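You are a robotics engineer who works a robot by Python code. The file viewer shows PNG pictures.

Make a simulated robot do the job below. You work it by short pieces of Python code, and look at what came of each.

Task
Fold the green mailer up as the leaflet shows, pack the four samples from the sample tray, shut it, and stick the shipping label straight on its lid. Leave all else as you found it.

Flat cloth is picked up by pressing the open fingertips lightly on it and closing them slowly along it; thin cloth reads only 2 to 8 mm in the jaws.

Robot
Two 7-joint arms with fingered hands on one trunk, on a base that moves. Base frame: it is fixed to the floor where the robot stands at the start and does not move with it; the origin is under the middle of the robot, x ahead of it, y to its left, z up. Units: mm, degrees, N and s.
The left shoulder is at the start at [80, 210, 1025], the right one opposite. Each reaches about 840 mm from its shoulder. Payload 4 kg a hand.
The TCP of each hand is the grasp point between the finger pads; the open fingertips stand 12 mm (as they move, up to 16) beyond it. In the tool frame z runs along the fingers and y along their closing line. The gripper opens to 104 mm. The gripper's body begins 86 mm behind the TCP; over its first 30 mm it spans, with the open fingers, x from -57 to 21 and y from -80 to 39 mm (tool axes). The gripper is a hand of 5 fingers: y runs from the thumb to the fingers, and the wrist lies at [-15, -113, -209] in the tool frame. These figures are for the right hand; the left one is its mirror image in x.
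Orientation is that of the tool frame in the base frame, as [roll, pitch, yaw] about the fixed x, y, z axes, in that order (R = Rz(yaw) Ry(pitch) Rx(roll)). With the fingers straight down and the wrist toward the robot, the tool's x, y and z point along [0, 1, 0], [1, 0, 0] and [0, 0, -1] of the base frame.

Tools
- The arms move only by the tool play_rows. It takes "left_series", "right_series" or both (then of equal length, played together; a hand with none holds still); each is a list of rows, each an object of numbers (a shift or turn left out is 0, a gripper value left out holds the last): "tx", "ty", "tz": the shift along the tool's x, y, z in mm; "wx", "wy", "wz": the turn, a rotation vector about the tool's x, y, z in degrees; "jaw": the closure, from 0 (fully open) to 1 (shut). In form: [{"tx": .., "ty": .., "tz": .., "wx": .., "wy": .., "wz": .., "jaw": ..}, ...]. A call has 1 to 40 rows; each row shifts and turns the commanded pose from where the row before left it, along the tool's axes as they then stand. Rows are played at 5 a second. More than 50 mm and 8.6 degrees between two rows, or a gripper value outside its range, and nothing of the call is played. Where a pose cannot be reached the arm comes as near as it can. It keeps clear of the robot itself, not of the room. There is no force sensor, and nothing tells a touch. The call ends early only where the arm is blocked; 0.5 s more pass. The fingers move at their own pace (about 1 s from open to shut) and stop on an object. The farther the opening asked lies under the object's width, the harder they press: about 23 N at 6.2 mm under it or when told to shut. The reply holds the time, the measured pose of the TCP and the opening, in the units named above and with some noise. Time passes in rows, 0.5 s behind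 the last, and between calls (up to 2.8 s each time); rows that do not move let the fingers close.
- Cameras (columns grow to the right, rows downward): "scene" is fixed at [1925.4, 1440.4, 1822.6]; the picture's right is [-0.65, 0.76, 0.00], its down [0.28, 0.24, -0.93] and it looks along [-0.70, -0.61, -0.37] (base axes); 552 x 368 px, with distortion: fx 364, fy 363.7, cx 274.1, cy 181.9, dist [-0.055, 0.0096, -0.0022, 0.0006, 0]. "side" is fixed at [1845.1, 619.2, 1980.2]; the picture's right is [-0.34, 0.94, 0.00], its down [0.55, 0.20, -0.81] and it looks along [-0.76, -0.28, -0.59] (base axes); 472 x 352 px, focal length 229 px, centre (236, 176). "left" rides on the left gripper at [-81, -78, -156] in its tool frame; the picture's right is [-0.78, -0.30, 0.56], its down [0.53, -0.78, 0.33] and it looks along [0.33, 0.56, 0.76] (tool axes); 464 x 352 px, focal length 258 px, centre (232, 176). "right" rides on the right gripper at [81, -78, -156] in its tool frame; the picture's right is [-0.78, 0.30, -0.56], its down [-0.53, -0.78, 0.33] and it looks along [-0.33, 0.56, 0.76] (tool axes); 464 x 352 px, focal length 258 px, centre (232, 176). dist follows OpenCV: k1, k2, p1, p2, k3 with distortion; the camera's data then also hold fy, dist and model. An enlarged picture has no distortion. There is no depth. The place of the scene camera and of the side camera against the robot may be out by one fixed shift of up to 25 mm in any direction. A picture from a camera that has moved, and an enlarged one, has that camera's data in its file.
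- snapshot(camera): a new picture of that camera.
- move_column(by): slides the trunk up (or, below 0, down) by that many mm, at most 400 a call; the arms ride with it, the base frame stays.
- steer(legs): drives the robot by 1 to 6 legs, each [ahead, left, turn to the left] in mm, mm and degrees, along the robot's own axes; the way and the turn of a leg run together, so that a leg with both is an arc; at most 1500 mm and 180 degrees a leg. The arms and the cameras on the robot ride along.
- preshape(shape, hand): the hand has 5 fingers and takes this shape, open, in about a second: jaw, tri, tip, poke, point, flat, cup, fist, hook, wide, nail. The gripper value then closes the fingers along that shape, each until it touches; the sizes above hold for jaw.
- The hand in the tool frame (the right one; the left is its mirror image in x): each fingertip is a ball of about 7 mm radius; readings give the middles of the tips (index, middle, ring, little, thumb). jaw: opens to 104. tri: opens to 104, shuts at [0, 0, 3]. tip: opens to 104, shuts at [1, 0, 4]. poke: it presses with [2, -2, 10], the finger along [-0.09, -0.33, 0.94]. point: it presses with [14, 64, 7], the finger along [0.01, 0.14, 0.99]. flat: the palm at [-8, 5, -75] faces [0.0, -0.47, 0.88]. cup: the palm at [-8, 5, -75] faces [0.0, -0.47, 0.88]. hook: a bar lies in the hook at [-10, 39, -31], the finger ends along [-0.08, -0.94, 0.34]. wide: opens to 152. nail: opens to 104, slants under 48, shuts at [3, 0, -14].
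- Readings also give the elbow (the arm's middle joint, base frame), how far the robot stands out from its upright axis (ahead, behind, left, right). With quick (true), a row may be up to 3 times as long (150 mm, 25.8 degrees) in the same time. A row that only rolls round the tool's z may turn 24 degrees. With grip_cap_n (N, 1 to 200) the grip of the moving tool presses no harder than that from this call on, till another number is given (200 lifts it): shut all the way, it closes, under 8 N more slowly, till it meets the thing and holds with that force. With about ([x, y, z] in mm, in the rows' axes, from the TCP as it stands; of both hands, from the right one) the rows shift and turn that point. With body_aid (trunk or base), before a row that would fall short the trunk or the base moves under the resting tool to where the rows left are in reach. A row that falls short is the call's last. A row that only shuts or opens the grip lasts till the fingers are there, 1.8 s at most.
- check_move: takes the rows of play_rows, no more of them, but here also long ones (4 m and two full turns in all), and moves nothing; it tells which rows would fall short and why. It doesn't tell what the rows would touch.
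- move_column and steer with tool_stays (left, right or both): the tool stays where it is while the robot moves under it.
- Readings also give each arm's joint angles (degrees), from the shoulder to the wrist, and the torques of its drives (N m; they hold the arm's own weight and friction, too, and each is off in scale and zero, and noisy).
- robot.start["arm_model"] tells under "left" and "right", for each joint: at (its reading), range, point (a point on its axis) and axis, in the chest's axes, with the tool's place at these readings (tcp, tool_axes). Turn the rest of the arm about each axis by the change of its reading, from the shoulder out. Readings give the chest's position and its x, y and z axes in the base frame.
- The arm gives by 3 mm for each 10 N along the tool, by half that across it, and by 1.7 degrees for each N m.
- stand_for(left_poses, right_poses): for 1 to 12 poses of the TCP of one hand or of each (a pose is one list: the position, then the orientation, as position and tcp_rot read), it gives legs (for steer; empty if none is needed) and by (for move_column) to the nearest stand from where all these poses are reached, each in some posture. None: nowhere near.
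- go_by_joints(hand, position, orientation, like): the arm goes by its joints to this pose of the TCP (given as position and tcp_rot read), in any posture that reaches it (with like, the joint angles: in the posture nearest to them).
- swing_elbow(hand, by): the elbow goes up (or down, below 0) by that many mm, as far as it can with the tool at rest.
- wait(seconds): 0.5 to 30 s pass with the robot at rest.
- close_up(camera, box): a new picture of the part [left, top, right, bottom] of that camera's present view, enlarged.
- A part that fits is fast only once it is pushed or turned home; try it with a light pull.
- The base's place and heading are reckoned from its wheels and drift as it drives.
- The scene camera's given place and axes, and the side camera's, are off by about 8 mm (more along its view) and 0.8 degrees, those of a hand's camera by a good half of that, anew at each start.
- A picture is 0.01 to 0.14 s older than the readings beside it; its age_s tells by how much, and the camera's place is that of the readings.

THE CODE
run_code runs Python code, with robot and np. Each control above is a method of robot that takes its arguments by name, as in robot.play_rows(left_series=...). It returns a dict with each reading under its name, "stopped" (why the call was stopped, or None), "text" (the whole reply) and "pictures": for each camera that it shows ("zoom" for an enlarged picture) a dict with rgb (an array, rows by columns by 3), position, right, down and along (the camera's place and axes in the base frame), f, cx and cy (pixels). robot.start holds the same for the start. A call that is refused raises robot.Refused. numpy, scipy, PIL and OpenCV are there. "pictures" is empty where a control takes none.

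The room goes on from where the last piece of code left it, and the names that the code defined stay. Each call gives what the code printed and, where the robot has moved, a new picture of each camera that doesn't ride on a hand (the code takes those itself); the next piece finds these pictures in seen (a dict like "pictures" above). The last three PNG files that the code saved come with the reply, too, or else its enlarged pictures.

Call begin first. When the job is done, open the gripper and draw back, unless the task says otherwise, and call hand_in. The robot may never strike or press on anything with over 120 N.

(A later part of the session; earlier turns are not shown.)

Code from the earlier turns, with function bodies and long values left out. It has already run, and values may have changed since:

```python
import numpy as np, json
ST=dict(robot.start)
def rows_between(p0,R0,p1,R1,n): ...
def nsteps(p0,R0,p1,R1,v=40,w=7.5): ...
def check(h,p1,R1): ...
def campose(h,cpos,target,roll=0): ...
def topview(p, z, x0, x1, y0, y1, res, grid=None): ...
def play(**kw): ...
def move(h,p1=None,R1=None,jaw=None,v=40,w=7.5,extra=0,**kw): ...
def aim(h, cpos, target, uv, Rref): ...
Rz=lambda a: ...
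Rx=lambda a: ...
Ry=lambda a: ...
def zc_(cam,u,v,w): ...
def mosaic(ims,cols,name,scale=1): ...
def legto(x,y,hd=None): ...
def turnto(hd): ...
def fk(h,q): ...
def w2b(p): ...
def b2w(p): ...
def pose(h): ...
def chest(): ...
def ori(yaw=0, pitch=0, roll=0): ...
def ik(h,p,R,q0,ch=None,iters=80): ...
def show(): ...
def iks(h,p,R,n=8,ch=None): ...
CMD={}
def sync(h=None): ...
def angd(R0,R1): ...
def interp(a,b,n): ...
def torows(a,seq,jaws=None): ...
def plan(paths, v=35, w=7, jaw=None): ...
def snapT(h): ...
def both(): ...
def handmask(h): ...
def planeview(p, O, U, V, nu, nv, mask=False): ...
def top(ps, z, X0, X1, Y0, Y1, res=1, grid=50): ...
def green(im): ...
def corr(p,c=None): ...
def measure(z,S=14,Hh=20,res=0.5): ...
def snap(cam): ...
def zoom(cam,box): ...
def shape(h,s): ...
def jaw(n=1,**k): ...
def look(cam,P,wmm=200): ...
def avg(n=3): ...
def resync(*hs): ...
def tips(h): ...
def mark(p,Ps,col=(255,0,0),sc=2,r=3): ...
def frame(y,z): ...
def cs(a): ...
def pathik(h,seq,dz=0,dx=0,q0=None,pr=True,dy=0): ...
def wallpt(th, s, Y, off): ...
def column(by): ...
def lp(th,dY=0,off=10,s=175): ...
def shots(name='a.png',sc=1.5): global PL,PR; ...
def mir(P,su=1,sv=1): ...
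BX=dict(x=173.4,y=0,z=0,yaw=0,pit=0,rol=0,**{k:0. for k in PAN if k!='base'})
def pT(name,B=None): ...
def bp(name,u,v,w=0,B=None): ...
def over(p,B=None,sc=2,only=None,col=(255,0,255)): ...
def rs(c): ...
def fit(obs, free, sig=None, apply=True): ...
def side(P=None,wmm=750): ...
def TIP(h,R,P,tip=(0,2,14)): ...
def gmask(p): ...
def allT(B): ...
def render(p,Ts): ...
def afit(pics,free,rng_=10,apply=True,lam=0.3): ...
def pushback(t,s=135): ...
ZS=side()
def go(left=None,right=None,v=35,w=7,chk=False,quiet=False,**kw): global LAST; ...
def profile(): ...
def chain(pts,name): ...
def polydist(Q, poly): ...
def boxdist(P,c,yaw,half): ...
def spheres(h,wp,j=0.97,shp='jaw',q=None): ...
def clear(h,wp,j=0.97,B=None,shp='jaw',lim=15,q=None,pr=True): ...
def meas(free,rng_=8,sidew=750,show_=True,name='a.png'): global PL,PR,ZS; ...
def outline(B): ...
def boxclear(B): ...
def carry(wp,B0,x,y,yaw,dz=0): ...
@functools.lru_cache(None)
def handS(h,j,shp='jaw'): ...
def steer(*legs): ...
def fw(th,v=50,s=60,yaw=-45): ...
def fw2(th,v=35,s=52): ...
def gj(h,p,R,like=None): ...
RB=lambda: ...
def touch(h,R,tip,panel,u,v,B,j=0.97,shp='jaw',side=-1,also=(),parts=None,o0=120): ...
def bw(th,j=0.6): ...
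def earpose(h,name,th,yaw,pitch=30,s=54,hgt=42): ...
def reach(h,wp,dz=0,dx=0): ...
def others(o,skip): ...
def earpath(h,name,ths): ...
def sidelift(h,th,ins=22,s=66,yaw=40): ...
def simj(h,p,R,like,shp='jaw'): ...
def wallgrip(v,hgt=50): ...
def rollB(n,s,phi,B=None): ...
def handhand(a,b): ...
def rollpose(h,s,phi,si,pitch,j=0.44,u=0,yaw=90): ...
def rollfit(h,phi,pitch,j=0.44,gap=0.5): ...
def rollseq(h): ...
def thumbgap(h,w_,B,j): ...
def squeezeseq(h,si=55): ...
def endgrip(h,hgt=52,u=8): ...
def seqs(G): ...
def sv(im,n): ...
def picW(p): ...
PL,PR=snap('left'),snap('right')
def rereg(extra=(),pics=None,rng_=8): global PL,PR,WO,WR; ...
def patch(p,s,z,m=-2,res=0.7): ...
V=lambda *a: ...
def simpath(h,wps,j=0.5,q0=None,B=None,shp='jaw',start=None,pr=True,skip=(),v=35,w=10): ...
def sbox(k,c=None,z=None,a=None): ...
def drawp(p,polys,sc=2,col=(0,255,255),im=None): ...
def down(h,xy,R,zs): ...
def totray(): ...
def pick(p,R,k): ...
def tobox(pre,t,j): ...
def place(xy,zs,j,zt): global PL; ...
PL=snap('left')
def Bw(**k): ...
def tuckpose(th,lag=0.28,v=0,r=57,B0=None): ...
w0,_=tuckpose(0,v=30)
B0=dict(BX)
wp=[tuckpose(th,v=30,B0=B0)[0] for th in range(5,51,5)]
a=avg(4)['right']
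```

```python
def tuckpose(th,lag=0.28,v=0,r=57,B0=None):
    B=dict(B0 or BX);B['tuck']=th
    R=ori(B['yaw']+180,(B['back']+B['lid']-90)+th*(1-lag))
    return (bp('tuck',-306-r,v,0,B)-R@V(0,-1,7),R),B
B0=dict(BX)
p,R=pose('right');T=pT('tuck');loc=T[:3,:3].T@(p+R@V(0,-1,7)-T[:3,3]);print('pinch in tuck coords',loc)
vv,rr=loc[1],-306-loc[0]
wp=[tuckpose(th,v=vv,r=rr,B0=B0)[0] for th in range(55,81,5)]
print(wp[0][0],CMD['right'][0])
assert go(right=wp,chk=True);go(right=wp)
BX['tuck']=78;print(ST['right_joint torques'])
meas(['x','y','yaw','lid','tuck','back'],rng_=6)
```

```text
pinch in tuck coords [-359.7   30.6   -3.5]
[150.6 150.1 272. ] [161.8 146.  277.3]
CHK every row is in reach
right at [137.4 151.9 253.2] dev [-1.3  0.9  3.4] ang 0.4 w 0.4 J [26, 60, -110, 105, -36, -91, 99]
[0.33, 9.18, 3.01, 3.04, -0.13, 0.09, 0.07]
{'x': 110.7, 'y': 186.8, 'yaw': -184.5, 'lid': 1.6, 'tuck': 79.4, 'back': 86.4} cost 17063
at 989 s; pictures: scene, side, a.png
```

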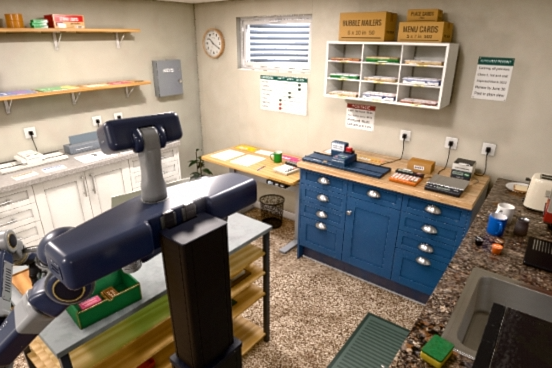

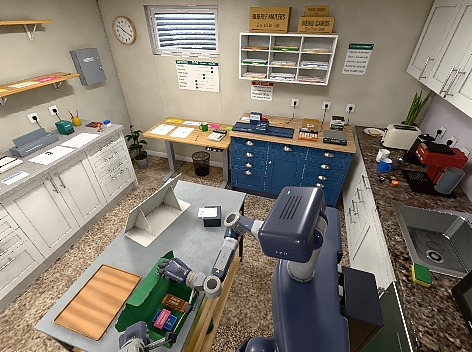

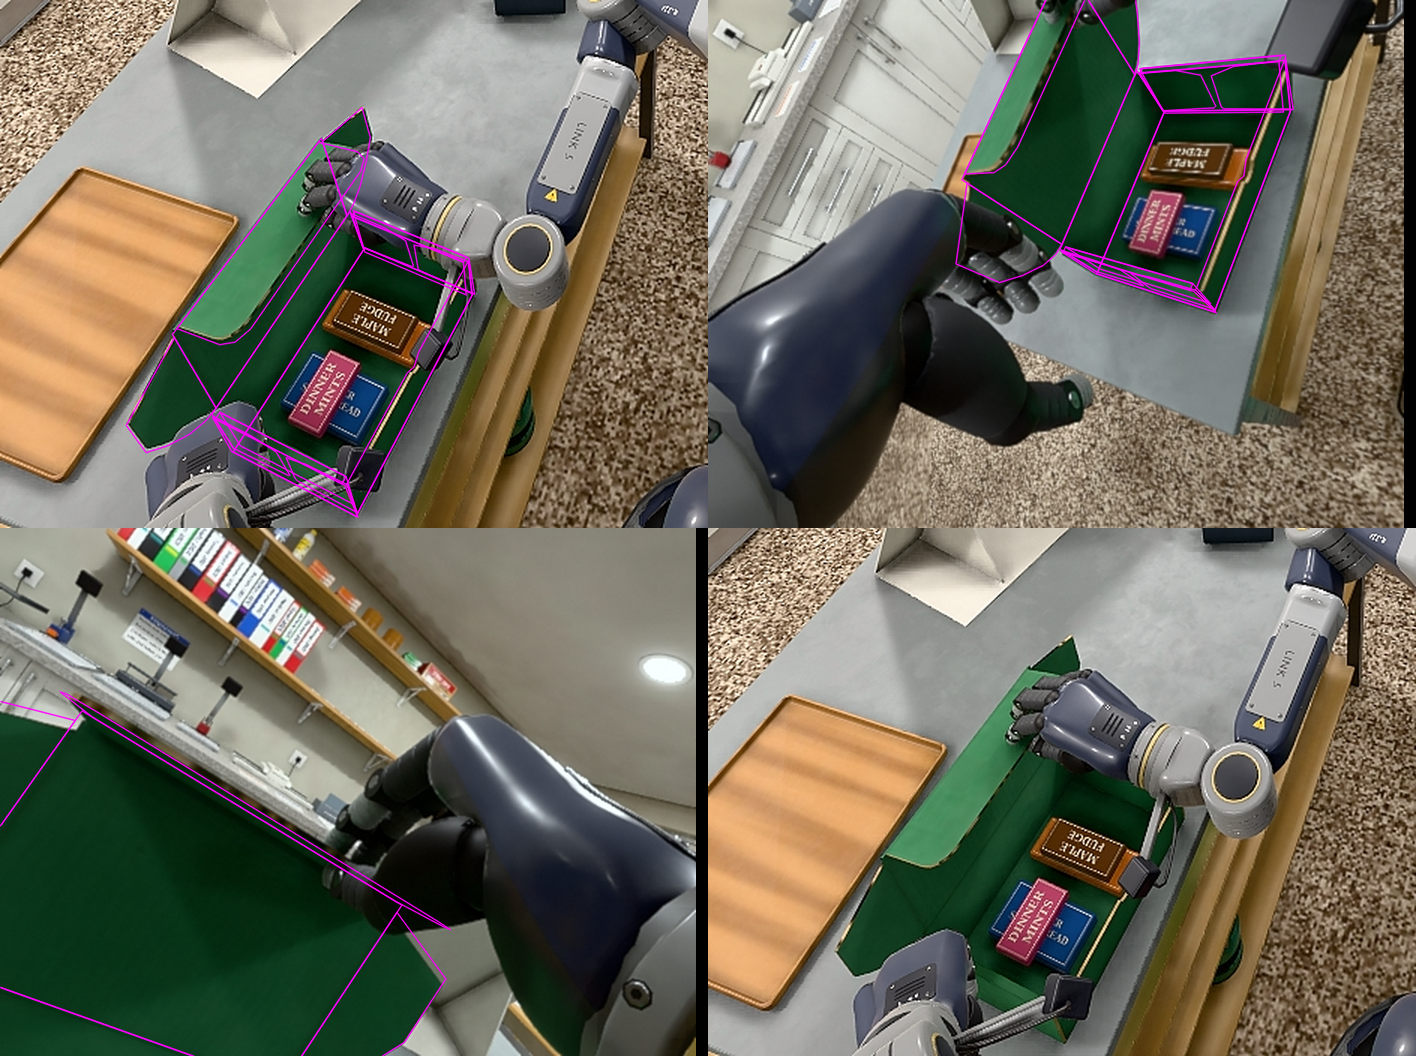

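```python
wp=[tuckpose(th,v=vv,r=rr,B0=B0,lag=0.30)[0] for th in range(85,111,5)]
assert go(right=wp,chk=True);go(right=wp)
BX['tuck']=103;BX.update(x=108.5,y=185,lid=0.5);print(ST['right_joint torques'])
meas(None)
sv(over(PL,sc=2.5),'b.png')
```

```text
CHK every row is in reach
right at [138.4 150.5 224.8] dev [ 0.3 -0.5  4.7] ang 1.0 w 0.4 J [22, 52, -121, 86, -61, -98, 115]
[0.11, 7.64, 1.81, 3.65, 0.27, 0.73, 0.17]
at 990 s; pictures: scene, side, a.png, b.png
```

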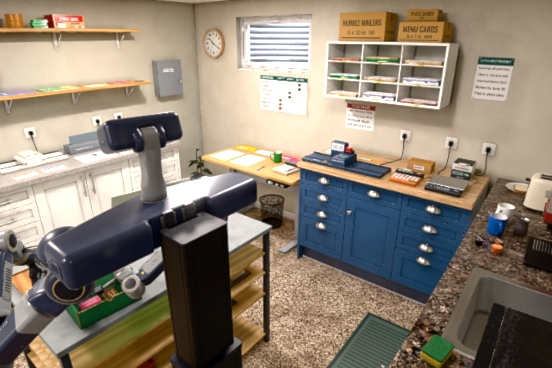

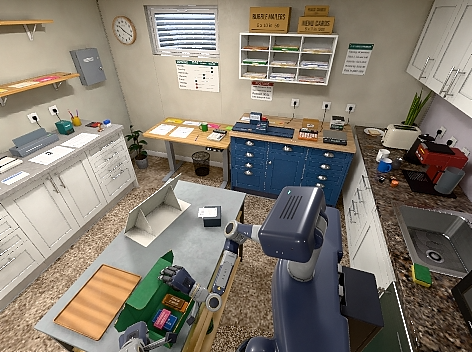

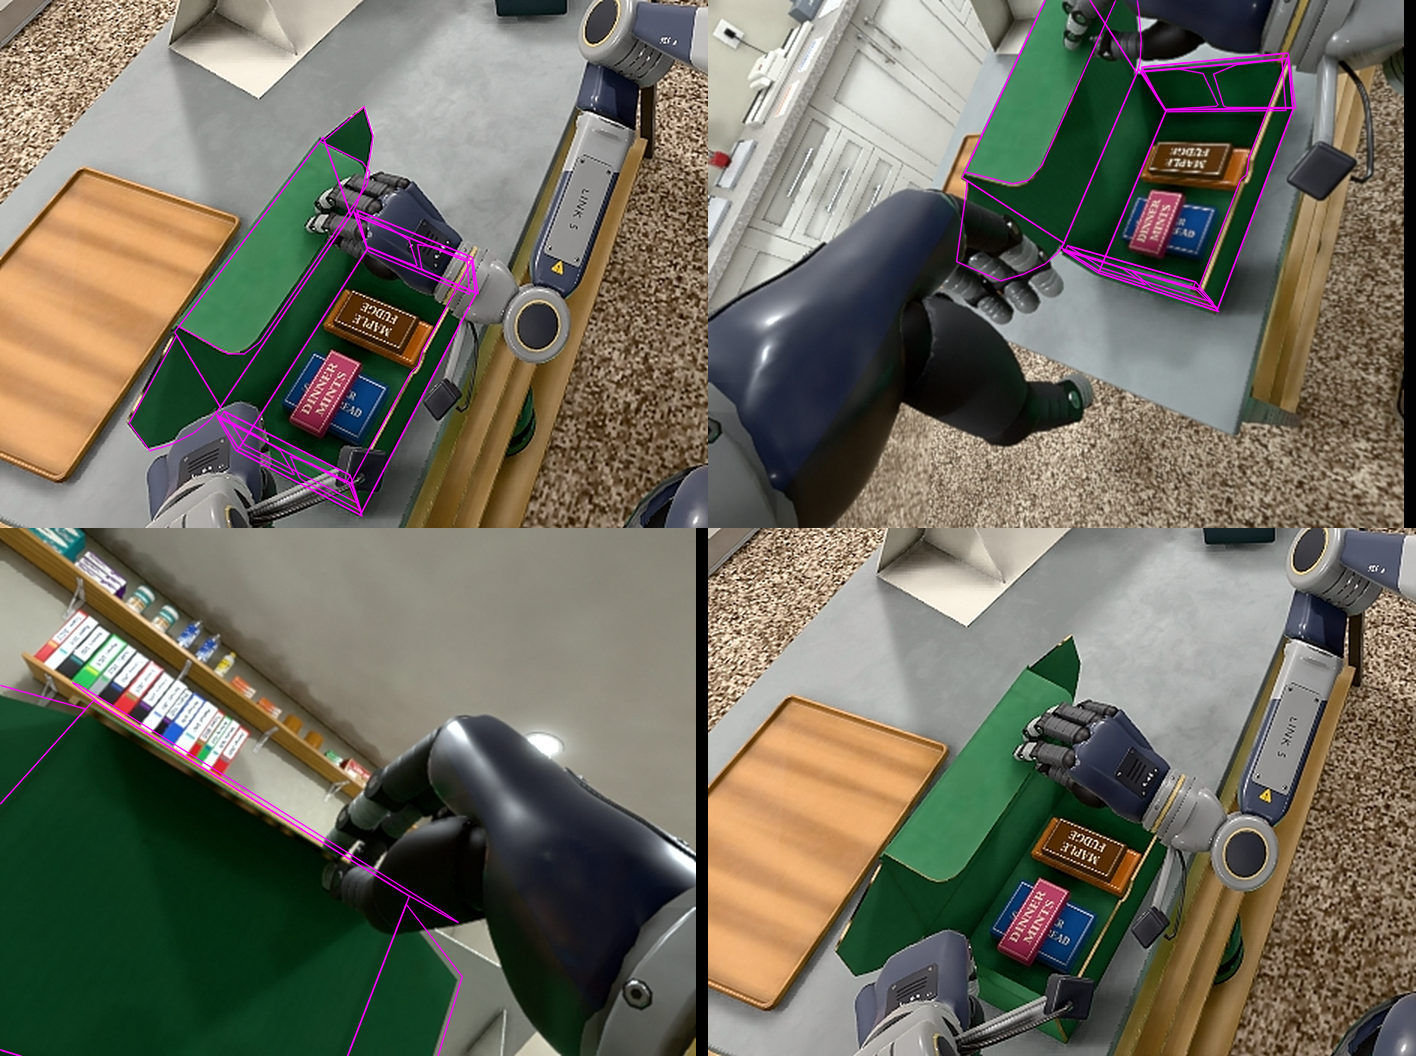

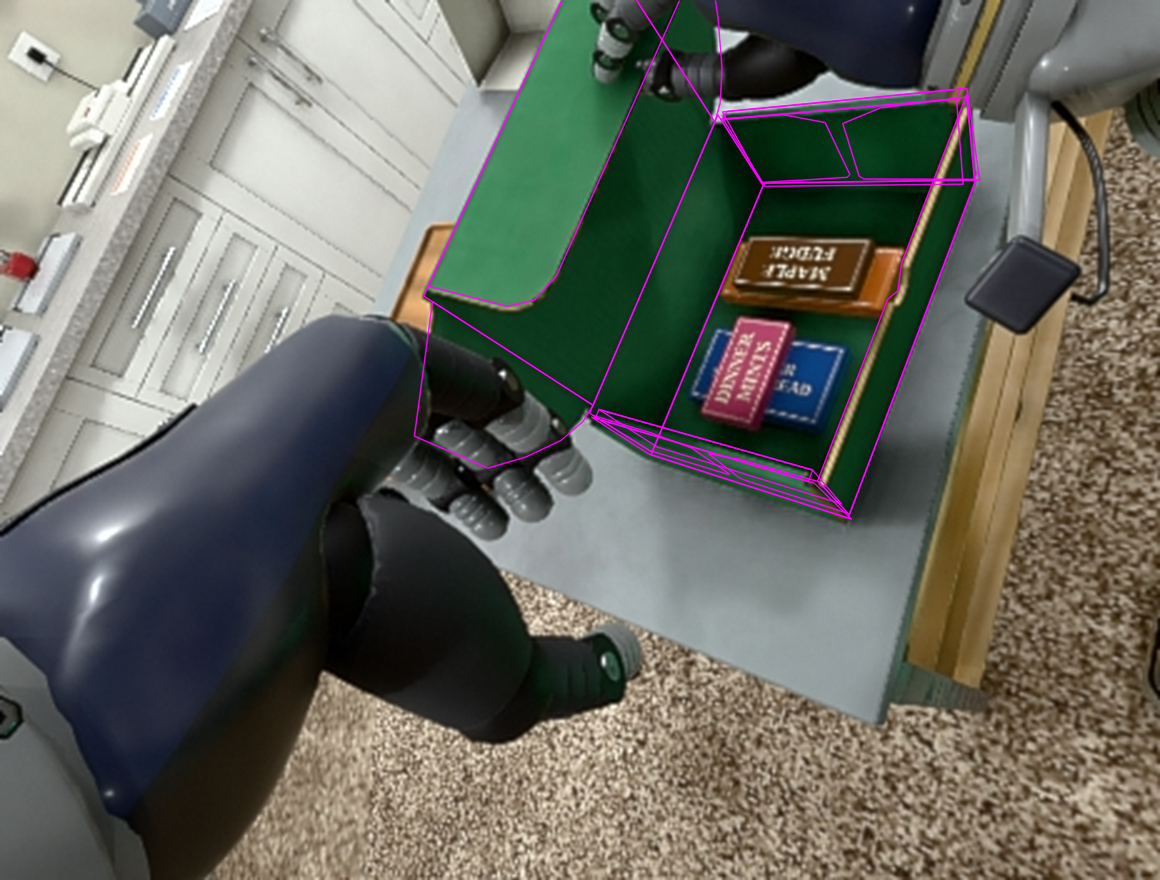

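```python
wp=[tuckpose(th,v=vv,r=rr,B0=B0,lag=0.30)[0] for th in range(105,74,-5)]
go(right=wp);jaw(right=0.55)
p,R=CMD['right'];go(right=(p-R[:,2]*55,R),v=20)
BX['tuck']=66;meas(None)
sv(over(PL,sc=2.5),'b.png')
```

```text
right at [141.4 150.6 256.3] dev [ 0.9 -0.2  1.6] ang 0.4 w 0.0 J [27, 59, -105, 106, -31, -89, 94]
right w 46.3 tips [[6.1, 29.8, 3.2], [-11.5, 30.5, 3.4], [-27.8, 31.1, 0.1], [-42.9, 32.9, -12.3], [0.1, -30.8, 2.8]]
right at [ 99.1 156.1 289.2] dev [ 0.1  2.4 -1.6] ang 0.2 w 46.4 J [25, 58, -103, 116, -30, -98, 87]
at 995 s; pictures: scene, side, a.png, b.png
```

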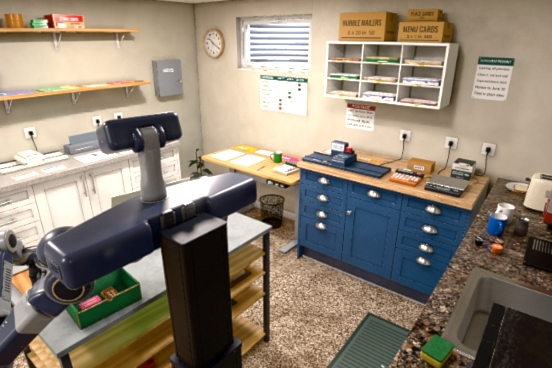

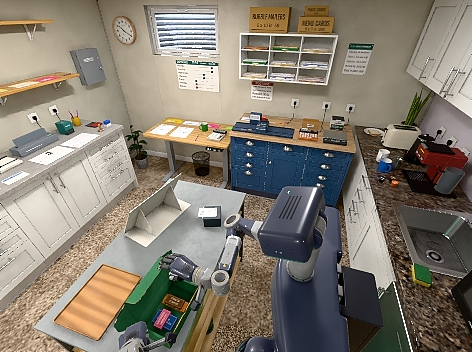

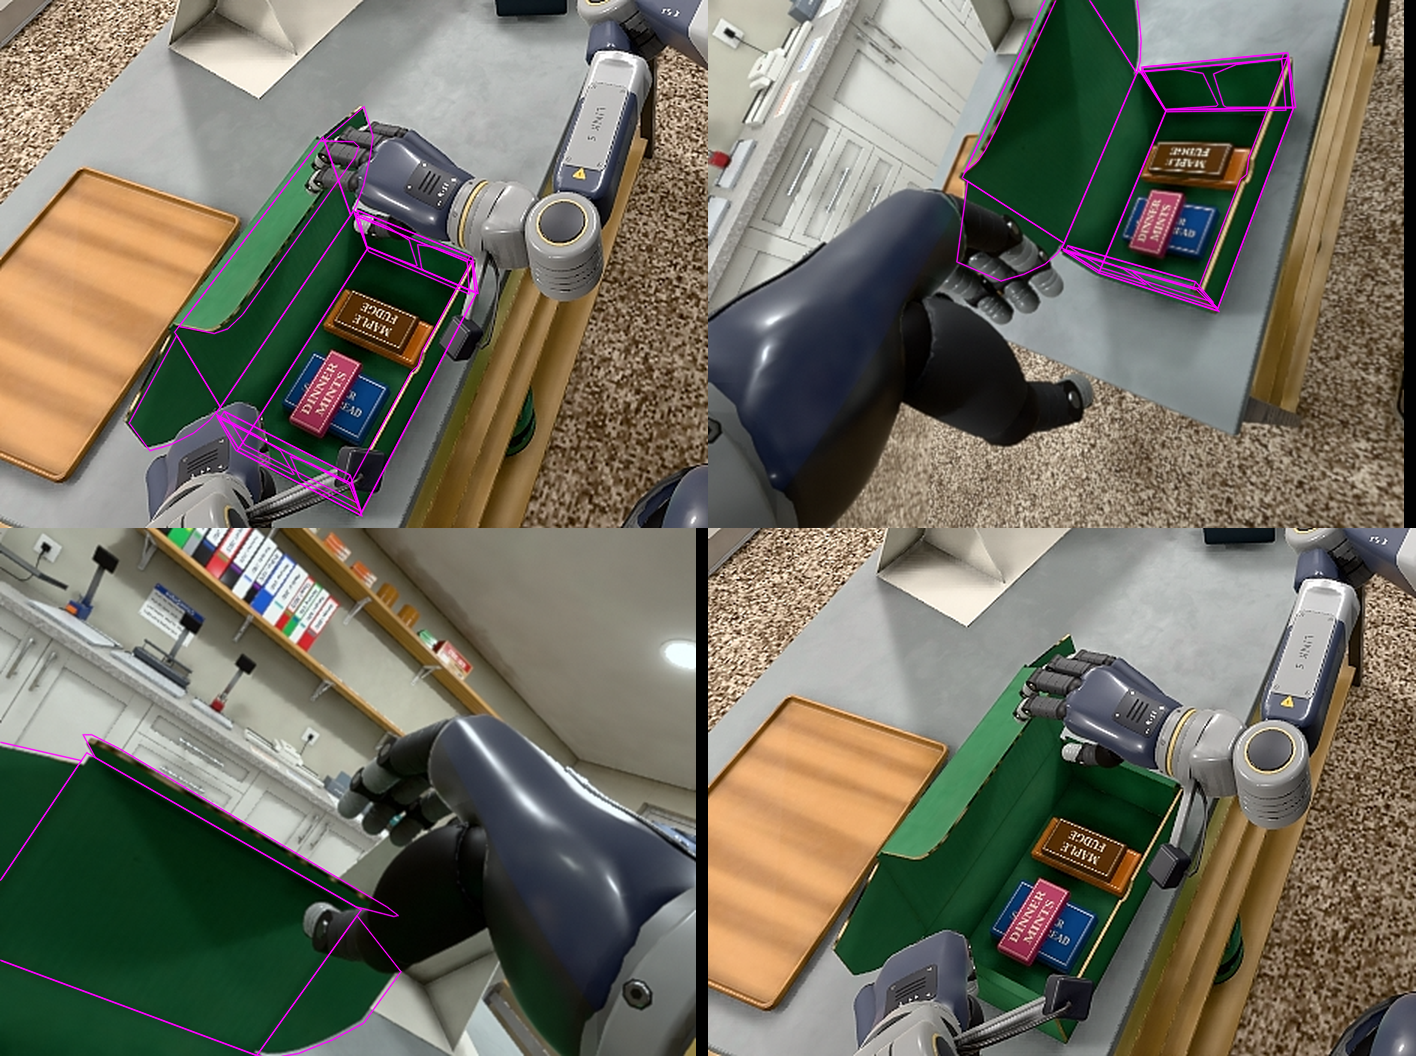

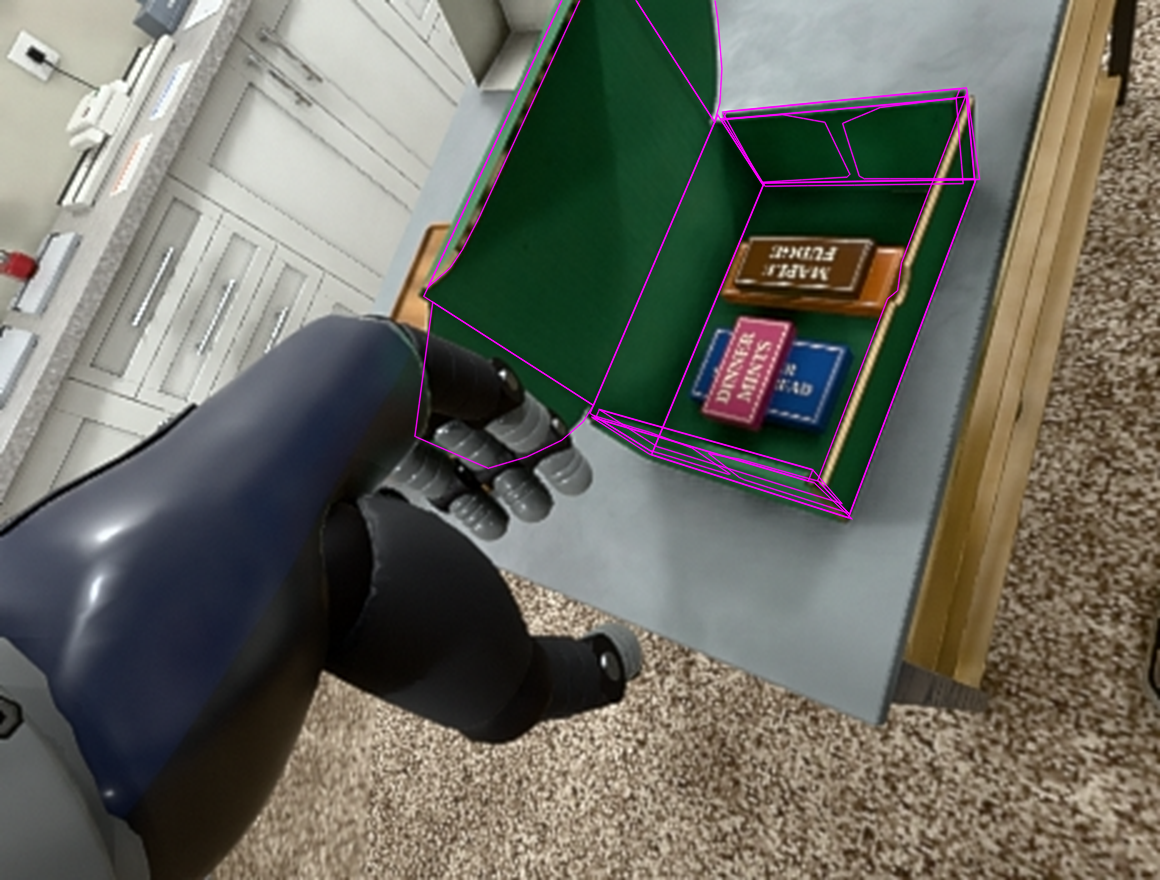

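```python
wp=[(V(60,80,310),ori(20,25)),(V(50,-30,260),ori(45,5))]
assert go(right=wp,chk=True);go(right=wp)
meas(['x','y','yaw','lid','back','tuck'],rng_=3)
def lidax(h,B):
    T=pT('lid',B);s=-1 if h=='left' else 1
    return -T[:3,0],T[:3,2],T[:3,1]*s   # along the lid, inward normal, outward lateral
def flappose(h,ph,lag=0.3,a=100,r=52,B0=None):
    B=dict(B0 or BX);B['dM']=B['dP']=ph;A,N,E=lidax(h,B);ps=np.radians(ph*(1-lag))
    R=frame(-N*np.cos(ps)+E*np.sin(ps),-E*np.cos(ps)-N*np.sin(ps))
    P=bp('dM',-157.2-a,-111.5-r,0,B) if h=='left' else bp('dP',-157.2-a,111.5+r,0,B)
    return (P-R@V(0,-1,7),R),B
print(lidax('left',BX))
for h in('left','right'):
    w0,_=flappose(h,0);s=1 if h=='left' else -1
    pre=(w0[0]-w0[1][:,2]*55,w0[1]);mid=(V(130,185+s*260,230),interp(CMD[h],pre,2)[0][1])
    q=simpath(h,[mid,pre,w0],0.55)
    for th in range(0,111,20):
        wp,B=flappose(h,th);q,e,m,pts=ik(h,*wp,q)
        print(th,np.round(q).astype(int).tolist(),round(e,1),round(m),end='');clear(h,wp,0.97,B,q=q)
```

```text
CHK every row is in reach
right at [ 50.8 -30.7 260.4] dev [ 0.8 -0.7  0.4] ang 0.5 w 46.4 J [76, 98, -96, 109, 107, -41, -19]
{'x': 107.6, 'y': 184.6, 'yaw': -184.9, 'lid': 2.7, 'back': 83.2, 'tuck': 66.0} cost 12459
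(array([ 0.1, -0. ,  1. ]), array([-1. ,  0.1,  0.1]), array([ 0.1,  1. , -0. ]))
   [130. 445. 230.] [58, 55, -55, 66, 101, -81, -18] err 0.0 marg 34 {}
   [221. 401. 183.] [28, 47, -9, 26, 97, -81, -13] err 0.0 marg 24 {}
   [216. 346. 183.] [21, 40, -3, 38, 92, -77, -9] err 0.0 marg 31 {}
0 [20, 39, 0, 38, 90, -77, -8] 0.0 36    left [215.9 346.4 183.1] {'dM': (-3.0, 'middle')}
20 [17, 23, 4, 64, 87, -64, 0] 0.0 51    left [196.2 345.  184.5] {'dM': (-3.0, 'middle')}
40 [9, 9, 6, 81, 84, -45, 6] 0.0 66    left [178.2 337.1 185.7] {'dM': (-3.2, 'middle')}
60 [1, -1, 2, 92, 76, -20, 14] 0.0 55    left [163.9 323.7 186.7] {'dM': (-3.3, 'middle')}
80 [7, -6, -18, 96, 115, 10, -27] 0.0 49    left [154.9 306.3 187.2] {'dM': (-3.6, 'middle')}
100 [6, -1, -34, 92, 97, 41, -7] 0.0 55    left [152.2 287.  187.3] {'dM': (-3.9, 'middle')}
   [130. -75. 230.] [61, 50, -50, 69, 97, -79, -19] err 0.0 marg 33 {}
   [182. -48. 183.] [39, 33, -15, 50, 98, -75, -5] err 0.0 marg 36 {}
   [187.   7. 183.] [30, 28, -10, 56, 94, -70, -2] err 0.0 marg 42 {}
0 [28, 28, -6, 56, 92, -71, -2] 0.0 44    right [186.7   6.7 183.1] {'dP': (-3.0, 'middle')}
20 [24, 13, -2, 76, 87, -57, 4] 0.0 58    right [167.5  11.5 184.5] {'dP': (-3.0, 'middle')}
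40 [19, 0, -3, 90, 83, -36, 7] 0.0 57    right [151.1  22.3 185.7] {'dP': (-3.2, 'middle')}
60 [13, -9, -10, 98, 67, -10, 22] 0.0 49    right [139.3  38.  186.7] {'dP': (-3.3, 'middle')}
80 [63, -24, -57, 99, 47, 1, 22] 0.0 42    right [133.4  56.7 187.2] {'dP': (-3.6, 'middle')}
100 [63, -20, -76, 93, 74, 34, -3] 0.0 44    right [134.1  76.1 187.3] {'dP': (-3.9, 'middle')}
at 998 s; pictures: scene, side, a.png
```

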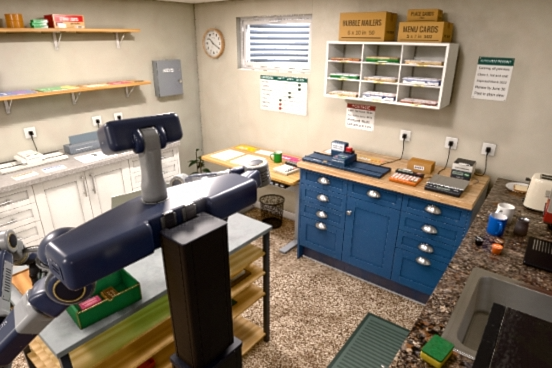

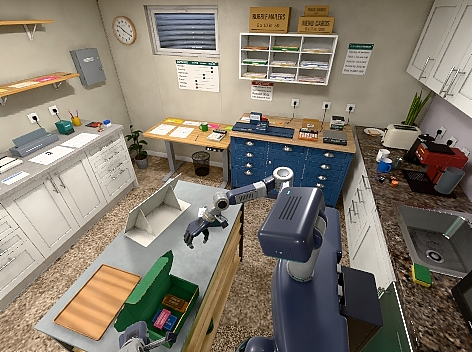

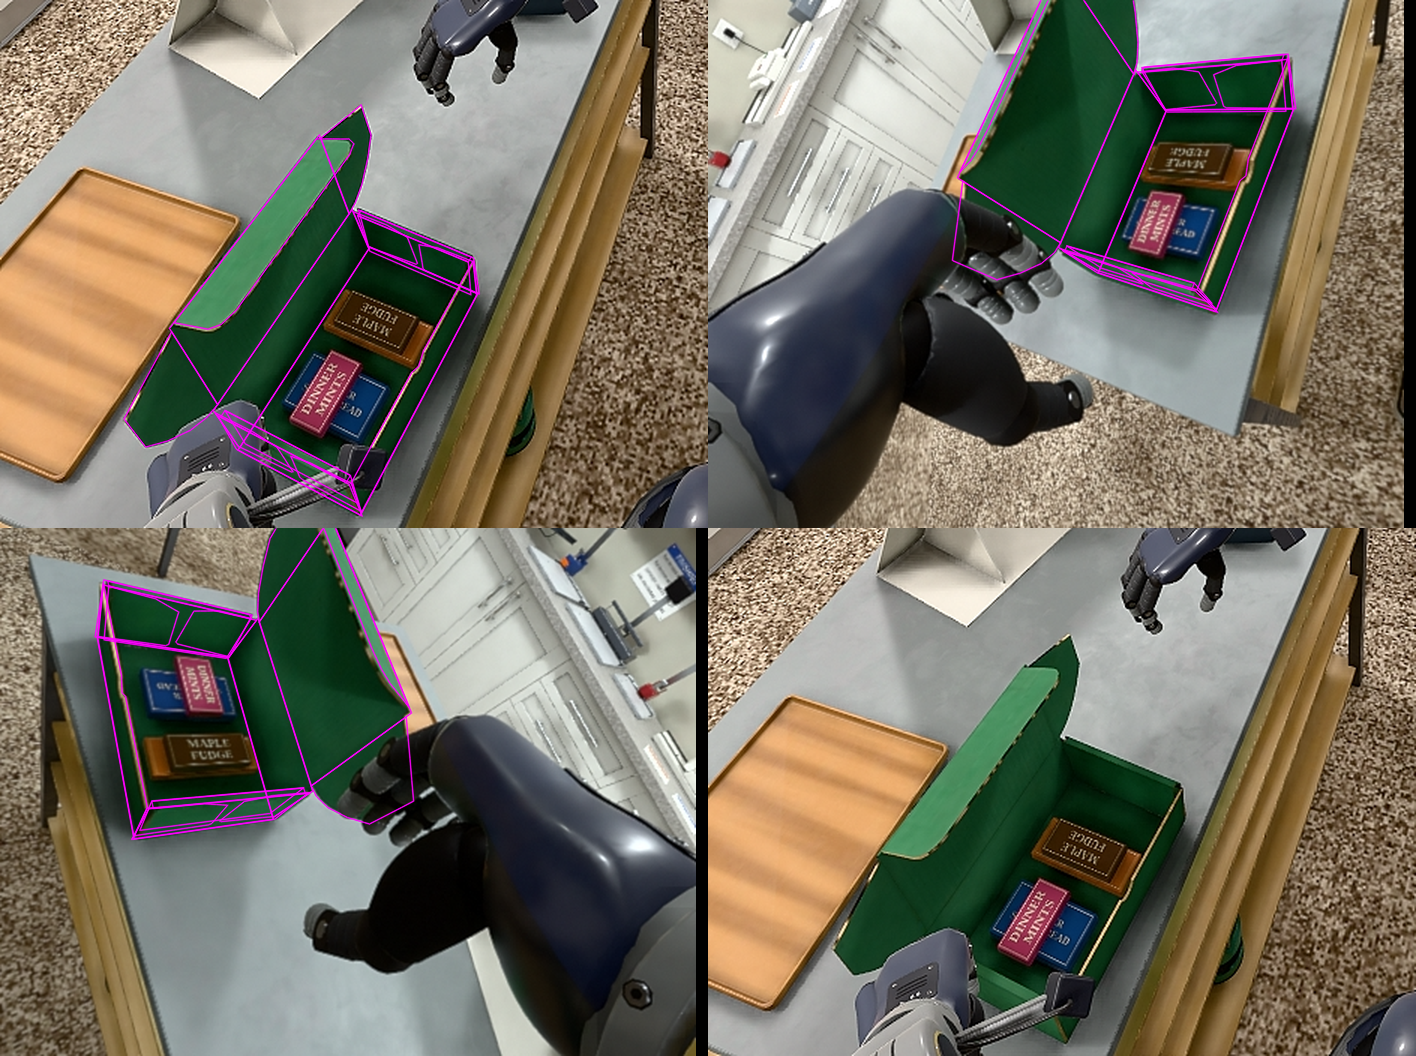

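```python
L=(V(30,440,270),ori(-45));Rr=(V(0,-110,280),ori(45))
go(left=L,right=Rr)
c,C=chest();d=C.T@(V(-365,222,0)-V(c[0],c[1],0));steer([d[0],d[1],0],[0,0,-5.3]);column(-50);show();print(np.degrees(np.arctan2(chest()[1][1,0],chest()[1][0,0])))
for h in('left','right'):
    w0,_=flappose(h,0);s=1 if h=='left' else -1
    pre=(w0[0]-w0[1][:,2]*55,w0[1]);mid=(V(BX['x'],BX['y'],230)+RB()@V(10,s*290,0),interp(CMD[h],pre,2)[0][1])
    q=simpath(h,[mid,pre,w0],0.55)
    go(**{h:[mid,pre,w0]},chk=True)
    if h=='right':simj(h,*mid,[61,50,-50,69,97,-79,-19]);MR=mid
    else:ML=mid
```

```text
left at [ 28.9 439.3 268.4] dev [-1.1 -0.7 -1.6] ang 0.4 w 41.3 J [65, 53, -54, 111, 72, -96, -18]
right at [   0.9 -111.1  281.4] dev [ 0.9 -1.1  1.4] ang 0.3 w 46.4 J [91, 98, -90, 108, 117, -55, -34]
left [ 89.4 421.4 218.1] y [0.64, -0.77, -0.0] z [-0.0, 0.0, -1.0] w 41.3 J [65.2, 52.4, -53.9, 110.6, 71.8, -96.1, -18.4] elb [-166.   631.3  226.9]
right [   7.7 -122.8  230.2] y [0.77, 0.64, -0.0] z [-0.0, -0.0, -1.0] w 46.4 J [90.4, 98.1, -90.5, 108.6, 117.0, -54.8, -34.0] elb [-357.6 -287.6  462.4]
base [1487.7, 688.4, -90.3] chestW [-364.9  221.4  417.7] t 1001.9
-5.592920744771422
   [142. 473. 230.] [71, 56, -56, 76, 105, -86, -13] err 0.0 marg 29 {}
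   [221. 401. 183.] [46, 33, -25, 59, 101, -77, 4] err 0.0 marg 29 {}
   [216. 346. 183.] [39, 27, -21, 67, 96, -72, 7] err 0.0 marg 40 {}
CHK every row is in reach
   [  93. -105.  230.] [69, 56, -56, 77, 104, -85, -11] err 0.0 marg 23 {}
   [182. -48. 183.] [44, 33, -26, 60, 101, -76, 4] err 0.0 marg 31 {}
   [187.   7. 183.] [36, 27, -21, 67, 96, -71, 7] err 0.0 marg 42 {}
CHK every row is in reach
target [ 66.  53. -50.  77.  99. -88. -11.] 0.0 worst (85.4, 'dP', 'index', np.float64(1.0), array([  92.7, -105.2,  230. ]))
at 1002 s; pictures: scene, side
```

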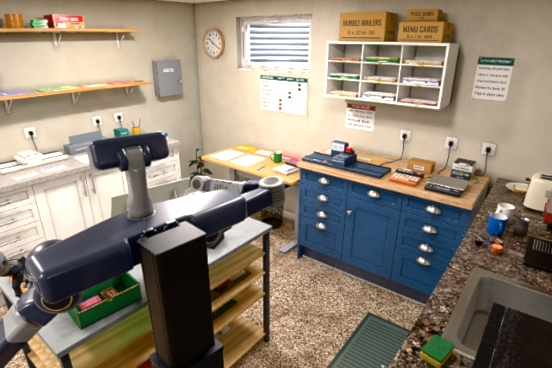

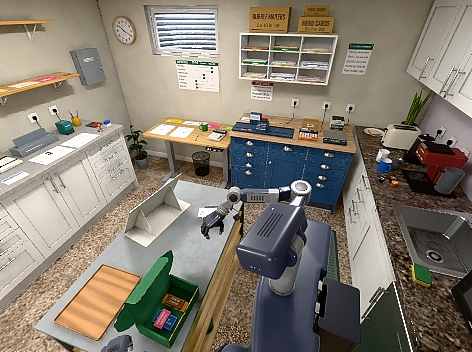

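```python
gj('right',*MR,[61,50,-50,69,97,-79,-19]);go(left=ML)
jaw(left=0.55,right=0.55)
pre={h:(lambda w:(w[0]-w[1][:,2]*55,w[1]))(flappose(h,0)[0]) for h in('left','right')}
go(**pre)
PL,PR=snap('left'),snap('right');afit([PL,PR],['x','y','yaw','lid','back'],3,apply=False)
meas(None)
```

```text
right gj dev [-0.6  0.1 -0.6] 0.2 [74, 64, -69, 77, 115, -77, -14]
left at [140.8 472.9 229.5] dev [-1.5  0.2 -0.5] ang 0.2 w 41.3 J [64, 50, -40, 77, 94, -95, -11]
left w 45.7 tips [[-5.8, 29.7, 4.1], [10.9, 30.6, 3.6], [27.2, 30.2, 1.3], [43.0, 33.2, -11.8], [0.4, -30.4, 3.0]]
right w 46.4 tips [[6.1, 29.8, 3.2], [-11.5, 30.5, 3.4], [-27.8, 31.1, 0.1], [-42.9, 32.9, -12.3], [0.1, -30.8, 2.8]]
left at [220.2 401.8 180.7] dev [-0.4  0.6 -2.4] ang 0.1 w 45.8 J [52, 34, -35, 61, 106, -74, 4]
right at [181.2 -47.4 181.8] dev [-0.8  0.7 -1.3] ang 0.2 w 46.4 J [61, 43, -64, 61, 128, -62, -2]
{'x': 102.4, 'y': 183.9, 'yaw': -185.1, 'lid': 5.8, 'back': 81.6} cost 3734
at 1009 s; pictures: scene, side, a.png
```

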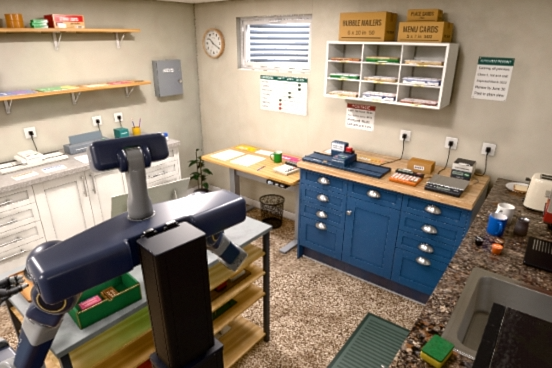

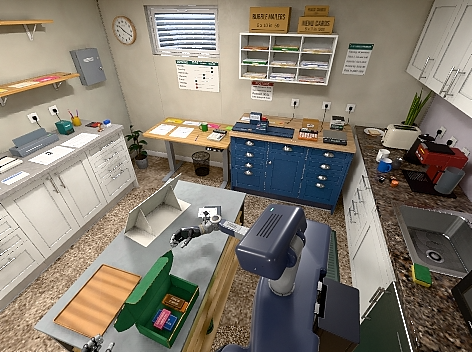

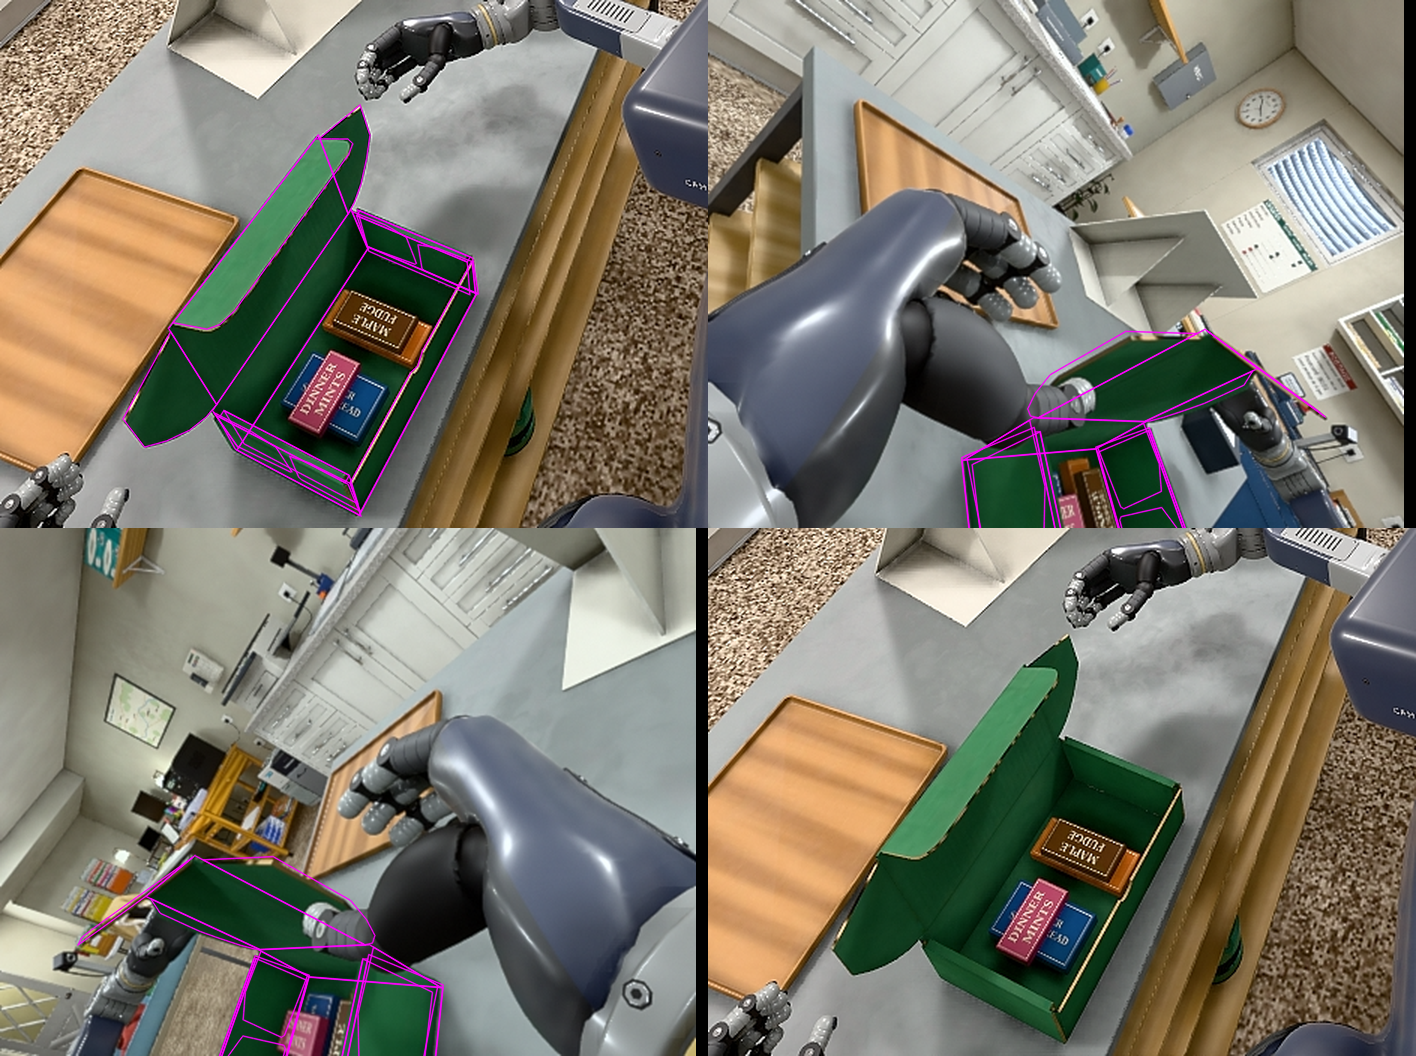

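```python
rereg(['lid'],rng_=3);resync()
B0=dict(BX)
w={h:flappose(h,0)[0] for h in('left','right')}
go(**{h:[(w[h][0]-w[h][1][:,2]*45,w[h][1]),w[h]] for h in w},v=20)
jaw(left=1.0,right=1.0,cap=12)
for h in w:print(h,ST[h+'_joint torques'])
meas(None)
```

```text
{'x': 106.1, 'y': 183.2, 'yaw': -185.3, 'lid': 4.6} cost 3630
shift [-1.5 -1.5  0. ] rot -0.39374999999998295
resync left [0.1 0.3 0. ] 0.14
resync right [-0.  -0.1 -0.1] 0.13
left at [213.1 345.3 184.7] dev [ 0.6 -1.4  1.4] ang 0.2 w 45.8 J [48, 28, -36, 69, 104, -68, 5]
right at [185.3   7.6 184.4] dev [1.9 0.6 1.1] ang 0.2 w 46.4 J [60, 38, -65, 69, 124, -55, -1]
left w 0.3 tips [[-5.0, 6.1, 4.2], [10.9, 6.2, 3.9], [26.8, 4.6, 0.2], [42.2, 3.2, -11.6], [0.4, -6.6, 1.3]]
right w 0.0 tips [[5.6, 7.0, 3.9], [-11.2, 7.0, 2.4], [-28.3, 5.3, -0.6], [-42.4, 4.5, -11.7], [-0.2, -6.3, 3.1]]
left [-0.69, 10.21, 2.49, 6.9, 1.18, 0.14, 0.02]
right [0.75, 11.63, 4.39, 5.45, 0.75, -0.06, 0.01]
at 1015 s; pictures: scene, side, a.png
```

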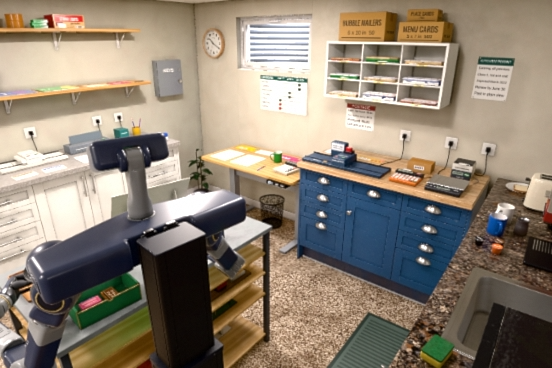

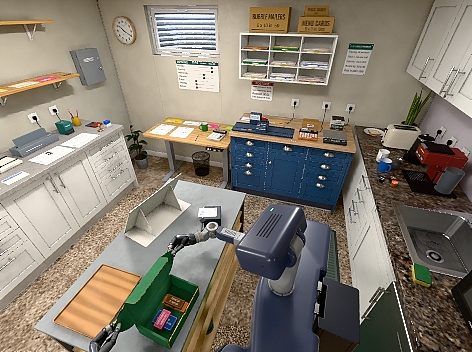

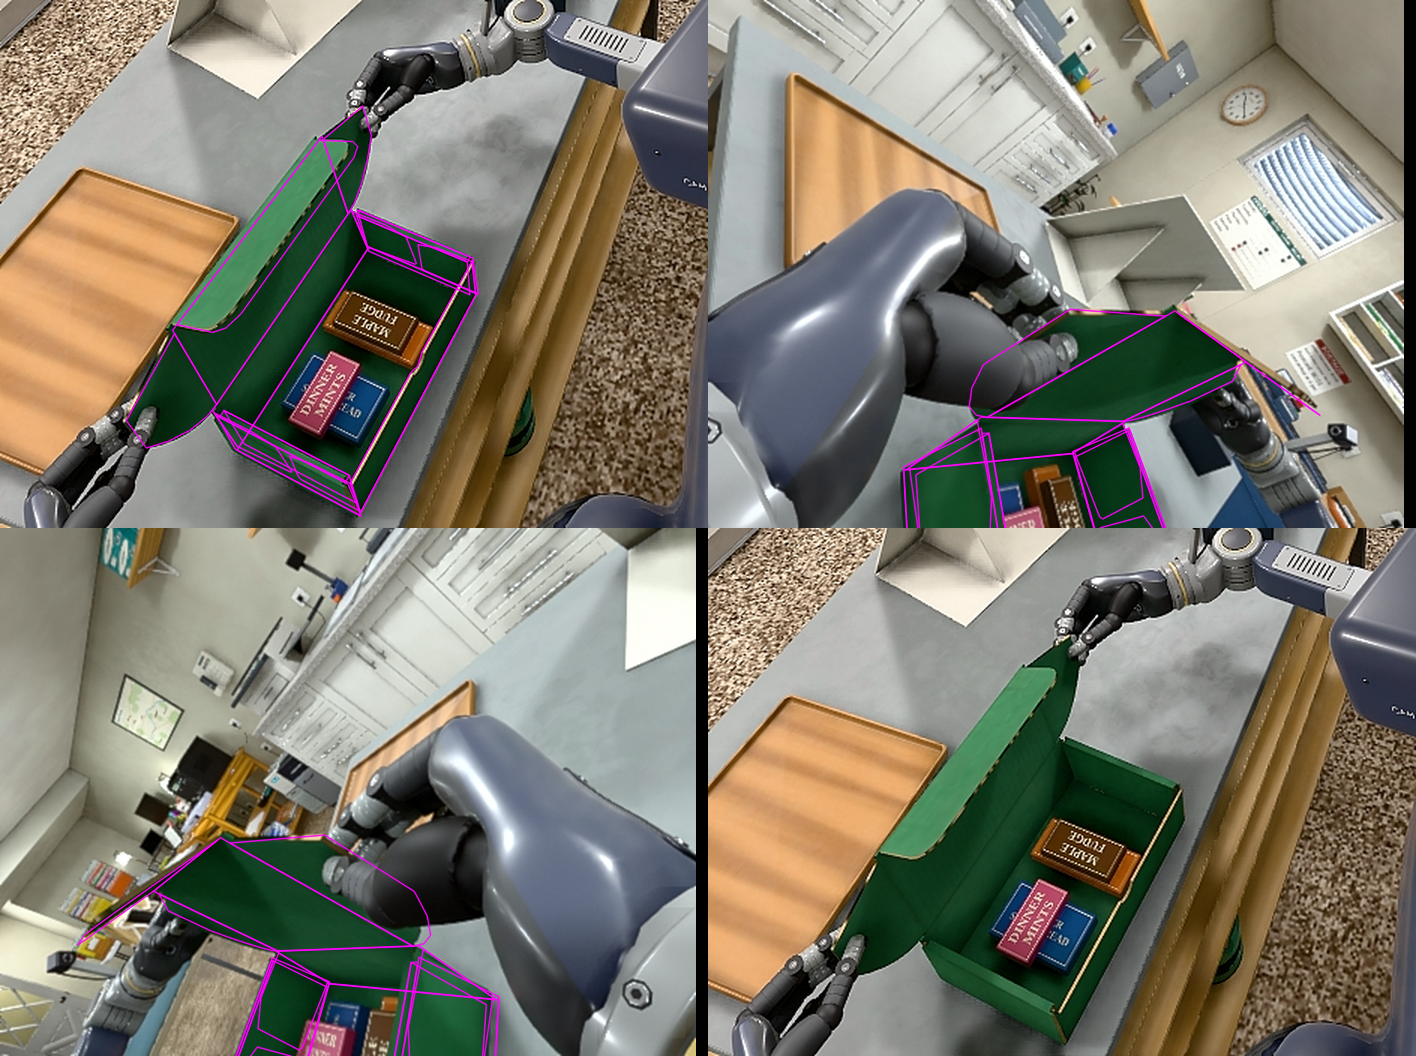

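```python
def lagf(ph): return 0.3*min(1,max(0,(ph-15)/60.))
def flapseq(angs): return {h:[flappose(h,a_,lag=lagf(a_),B0=B0)[0] for a_ in angs] for h in('left','right')}
S=flapseq(range(5,56,5))
assert go(**S,chk=True);go(**S)
for h in w:print(h,ST[h+'_joint torques'])
BX.update(dM=50,dP=50);meas(['x','y','yaw','lid','dM','dP'],rng_=4)
```

```text
CHK every row is in reach
left at [163.4 332.7 189.7] dev [0.3 5.3 4.5] ang 0.9 w 0.0 J [56, -18, -40, 110, 64, -28, 15]
right at [136.8  30.2 188.8] dev [-1.  -4.2  3.6] ang 0.7 w 0.0 J [71, -25, -50, 110, 63, -34, 8]
left [-3.14, 0.31, -3.24, 6.33, 0.4, -0.73, -0.07]
right [-0.44, -3.51, -4.04, 4.45, 0.08, -0.79, -0.13]
{'x': 91.2, 'y': 188.7, 'yaw': -186.0, 'lid': -0.3, 'dM': 50.6, 'dP': 49.4} cost 8562
at 1018 s; pictures: scene, side, a.png
```

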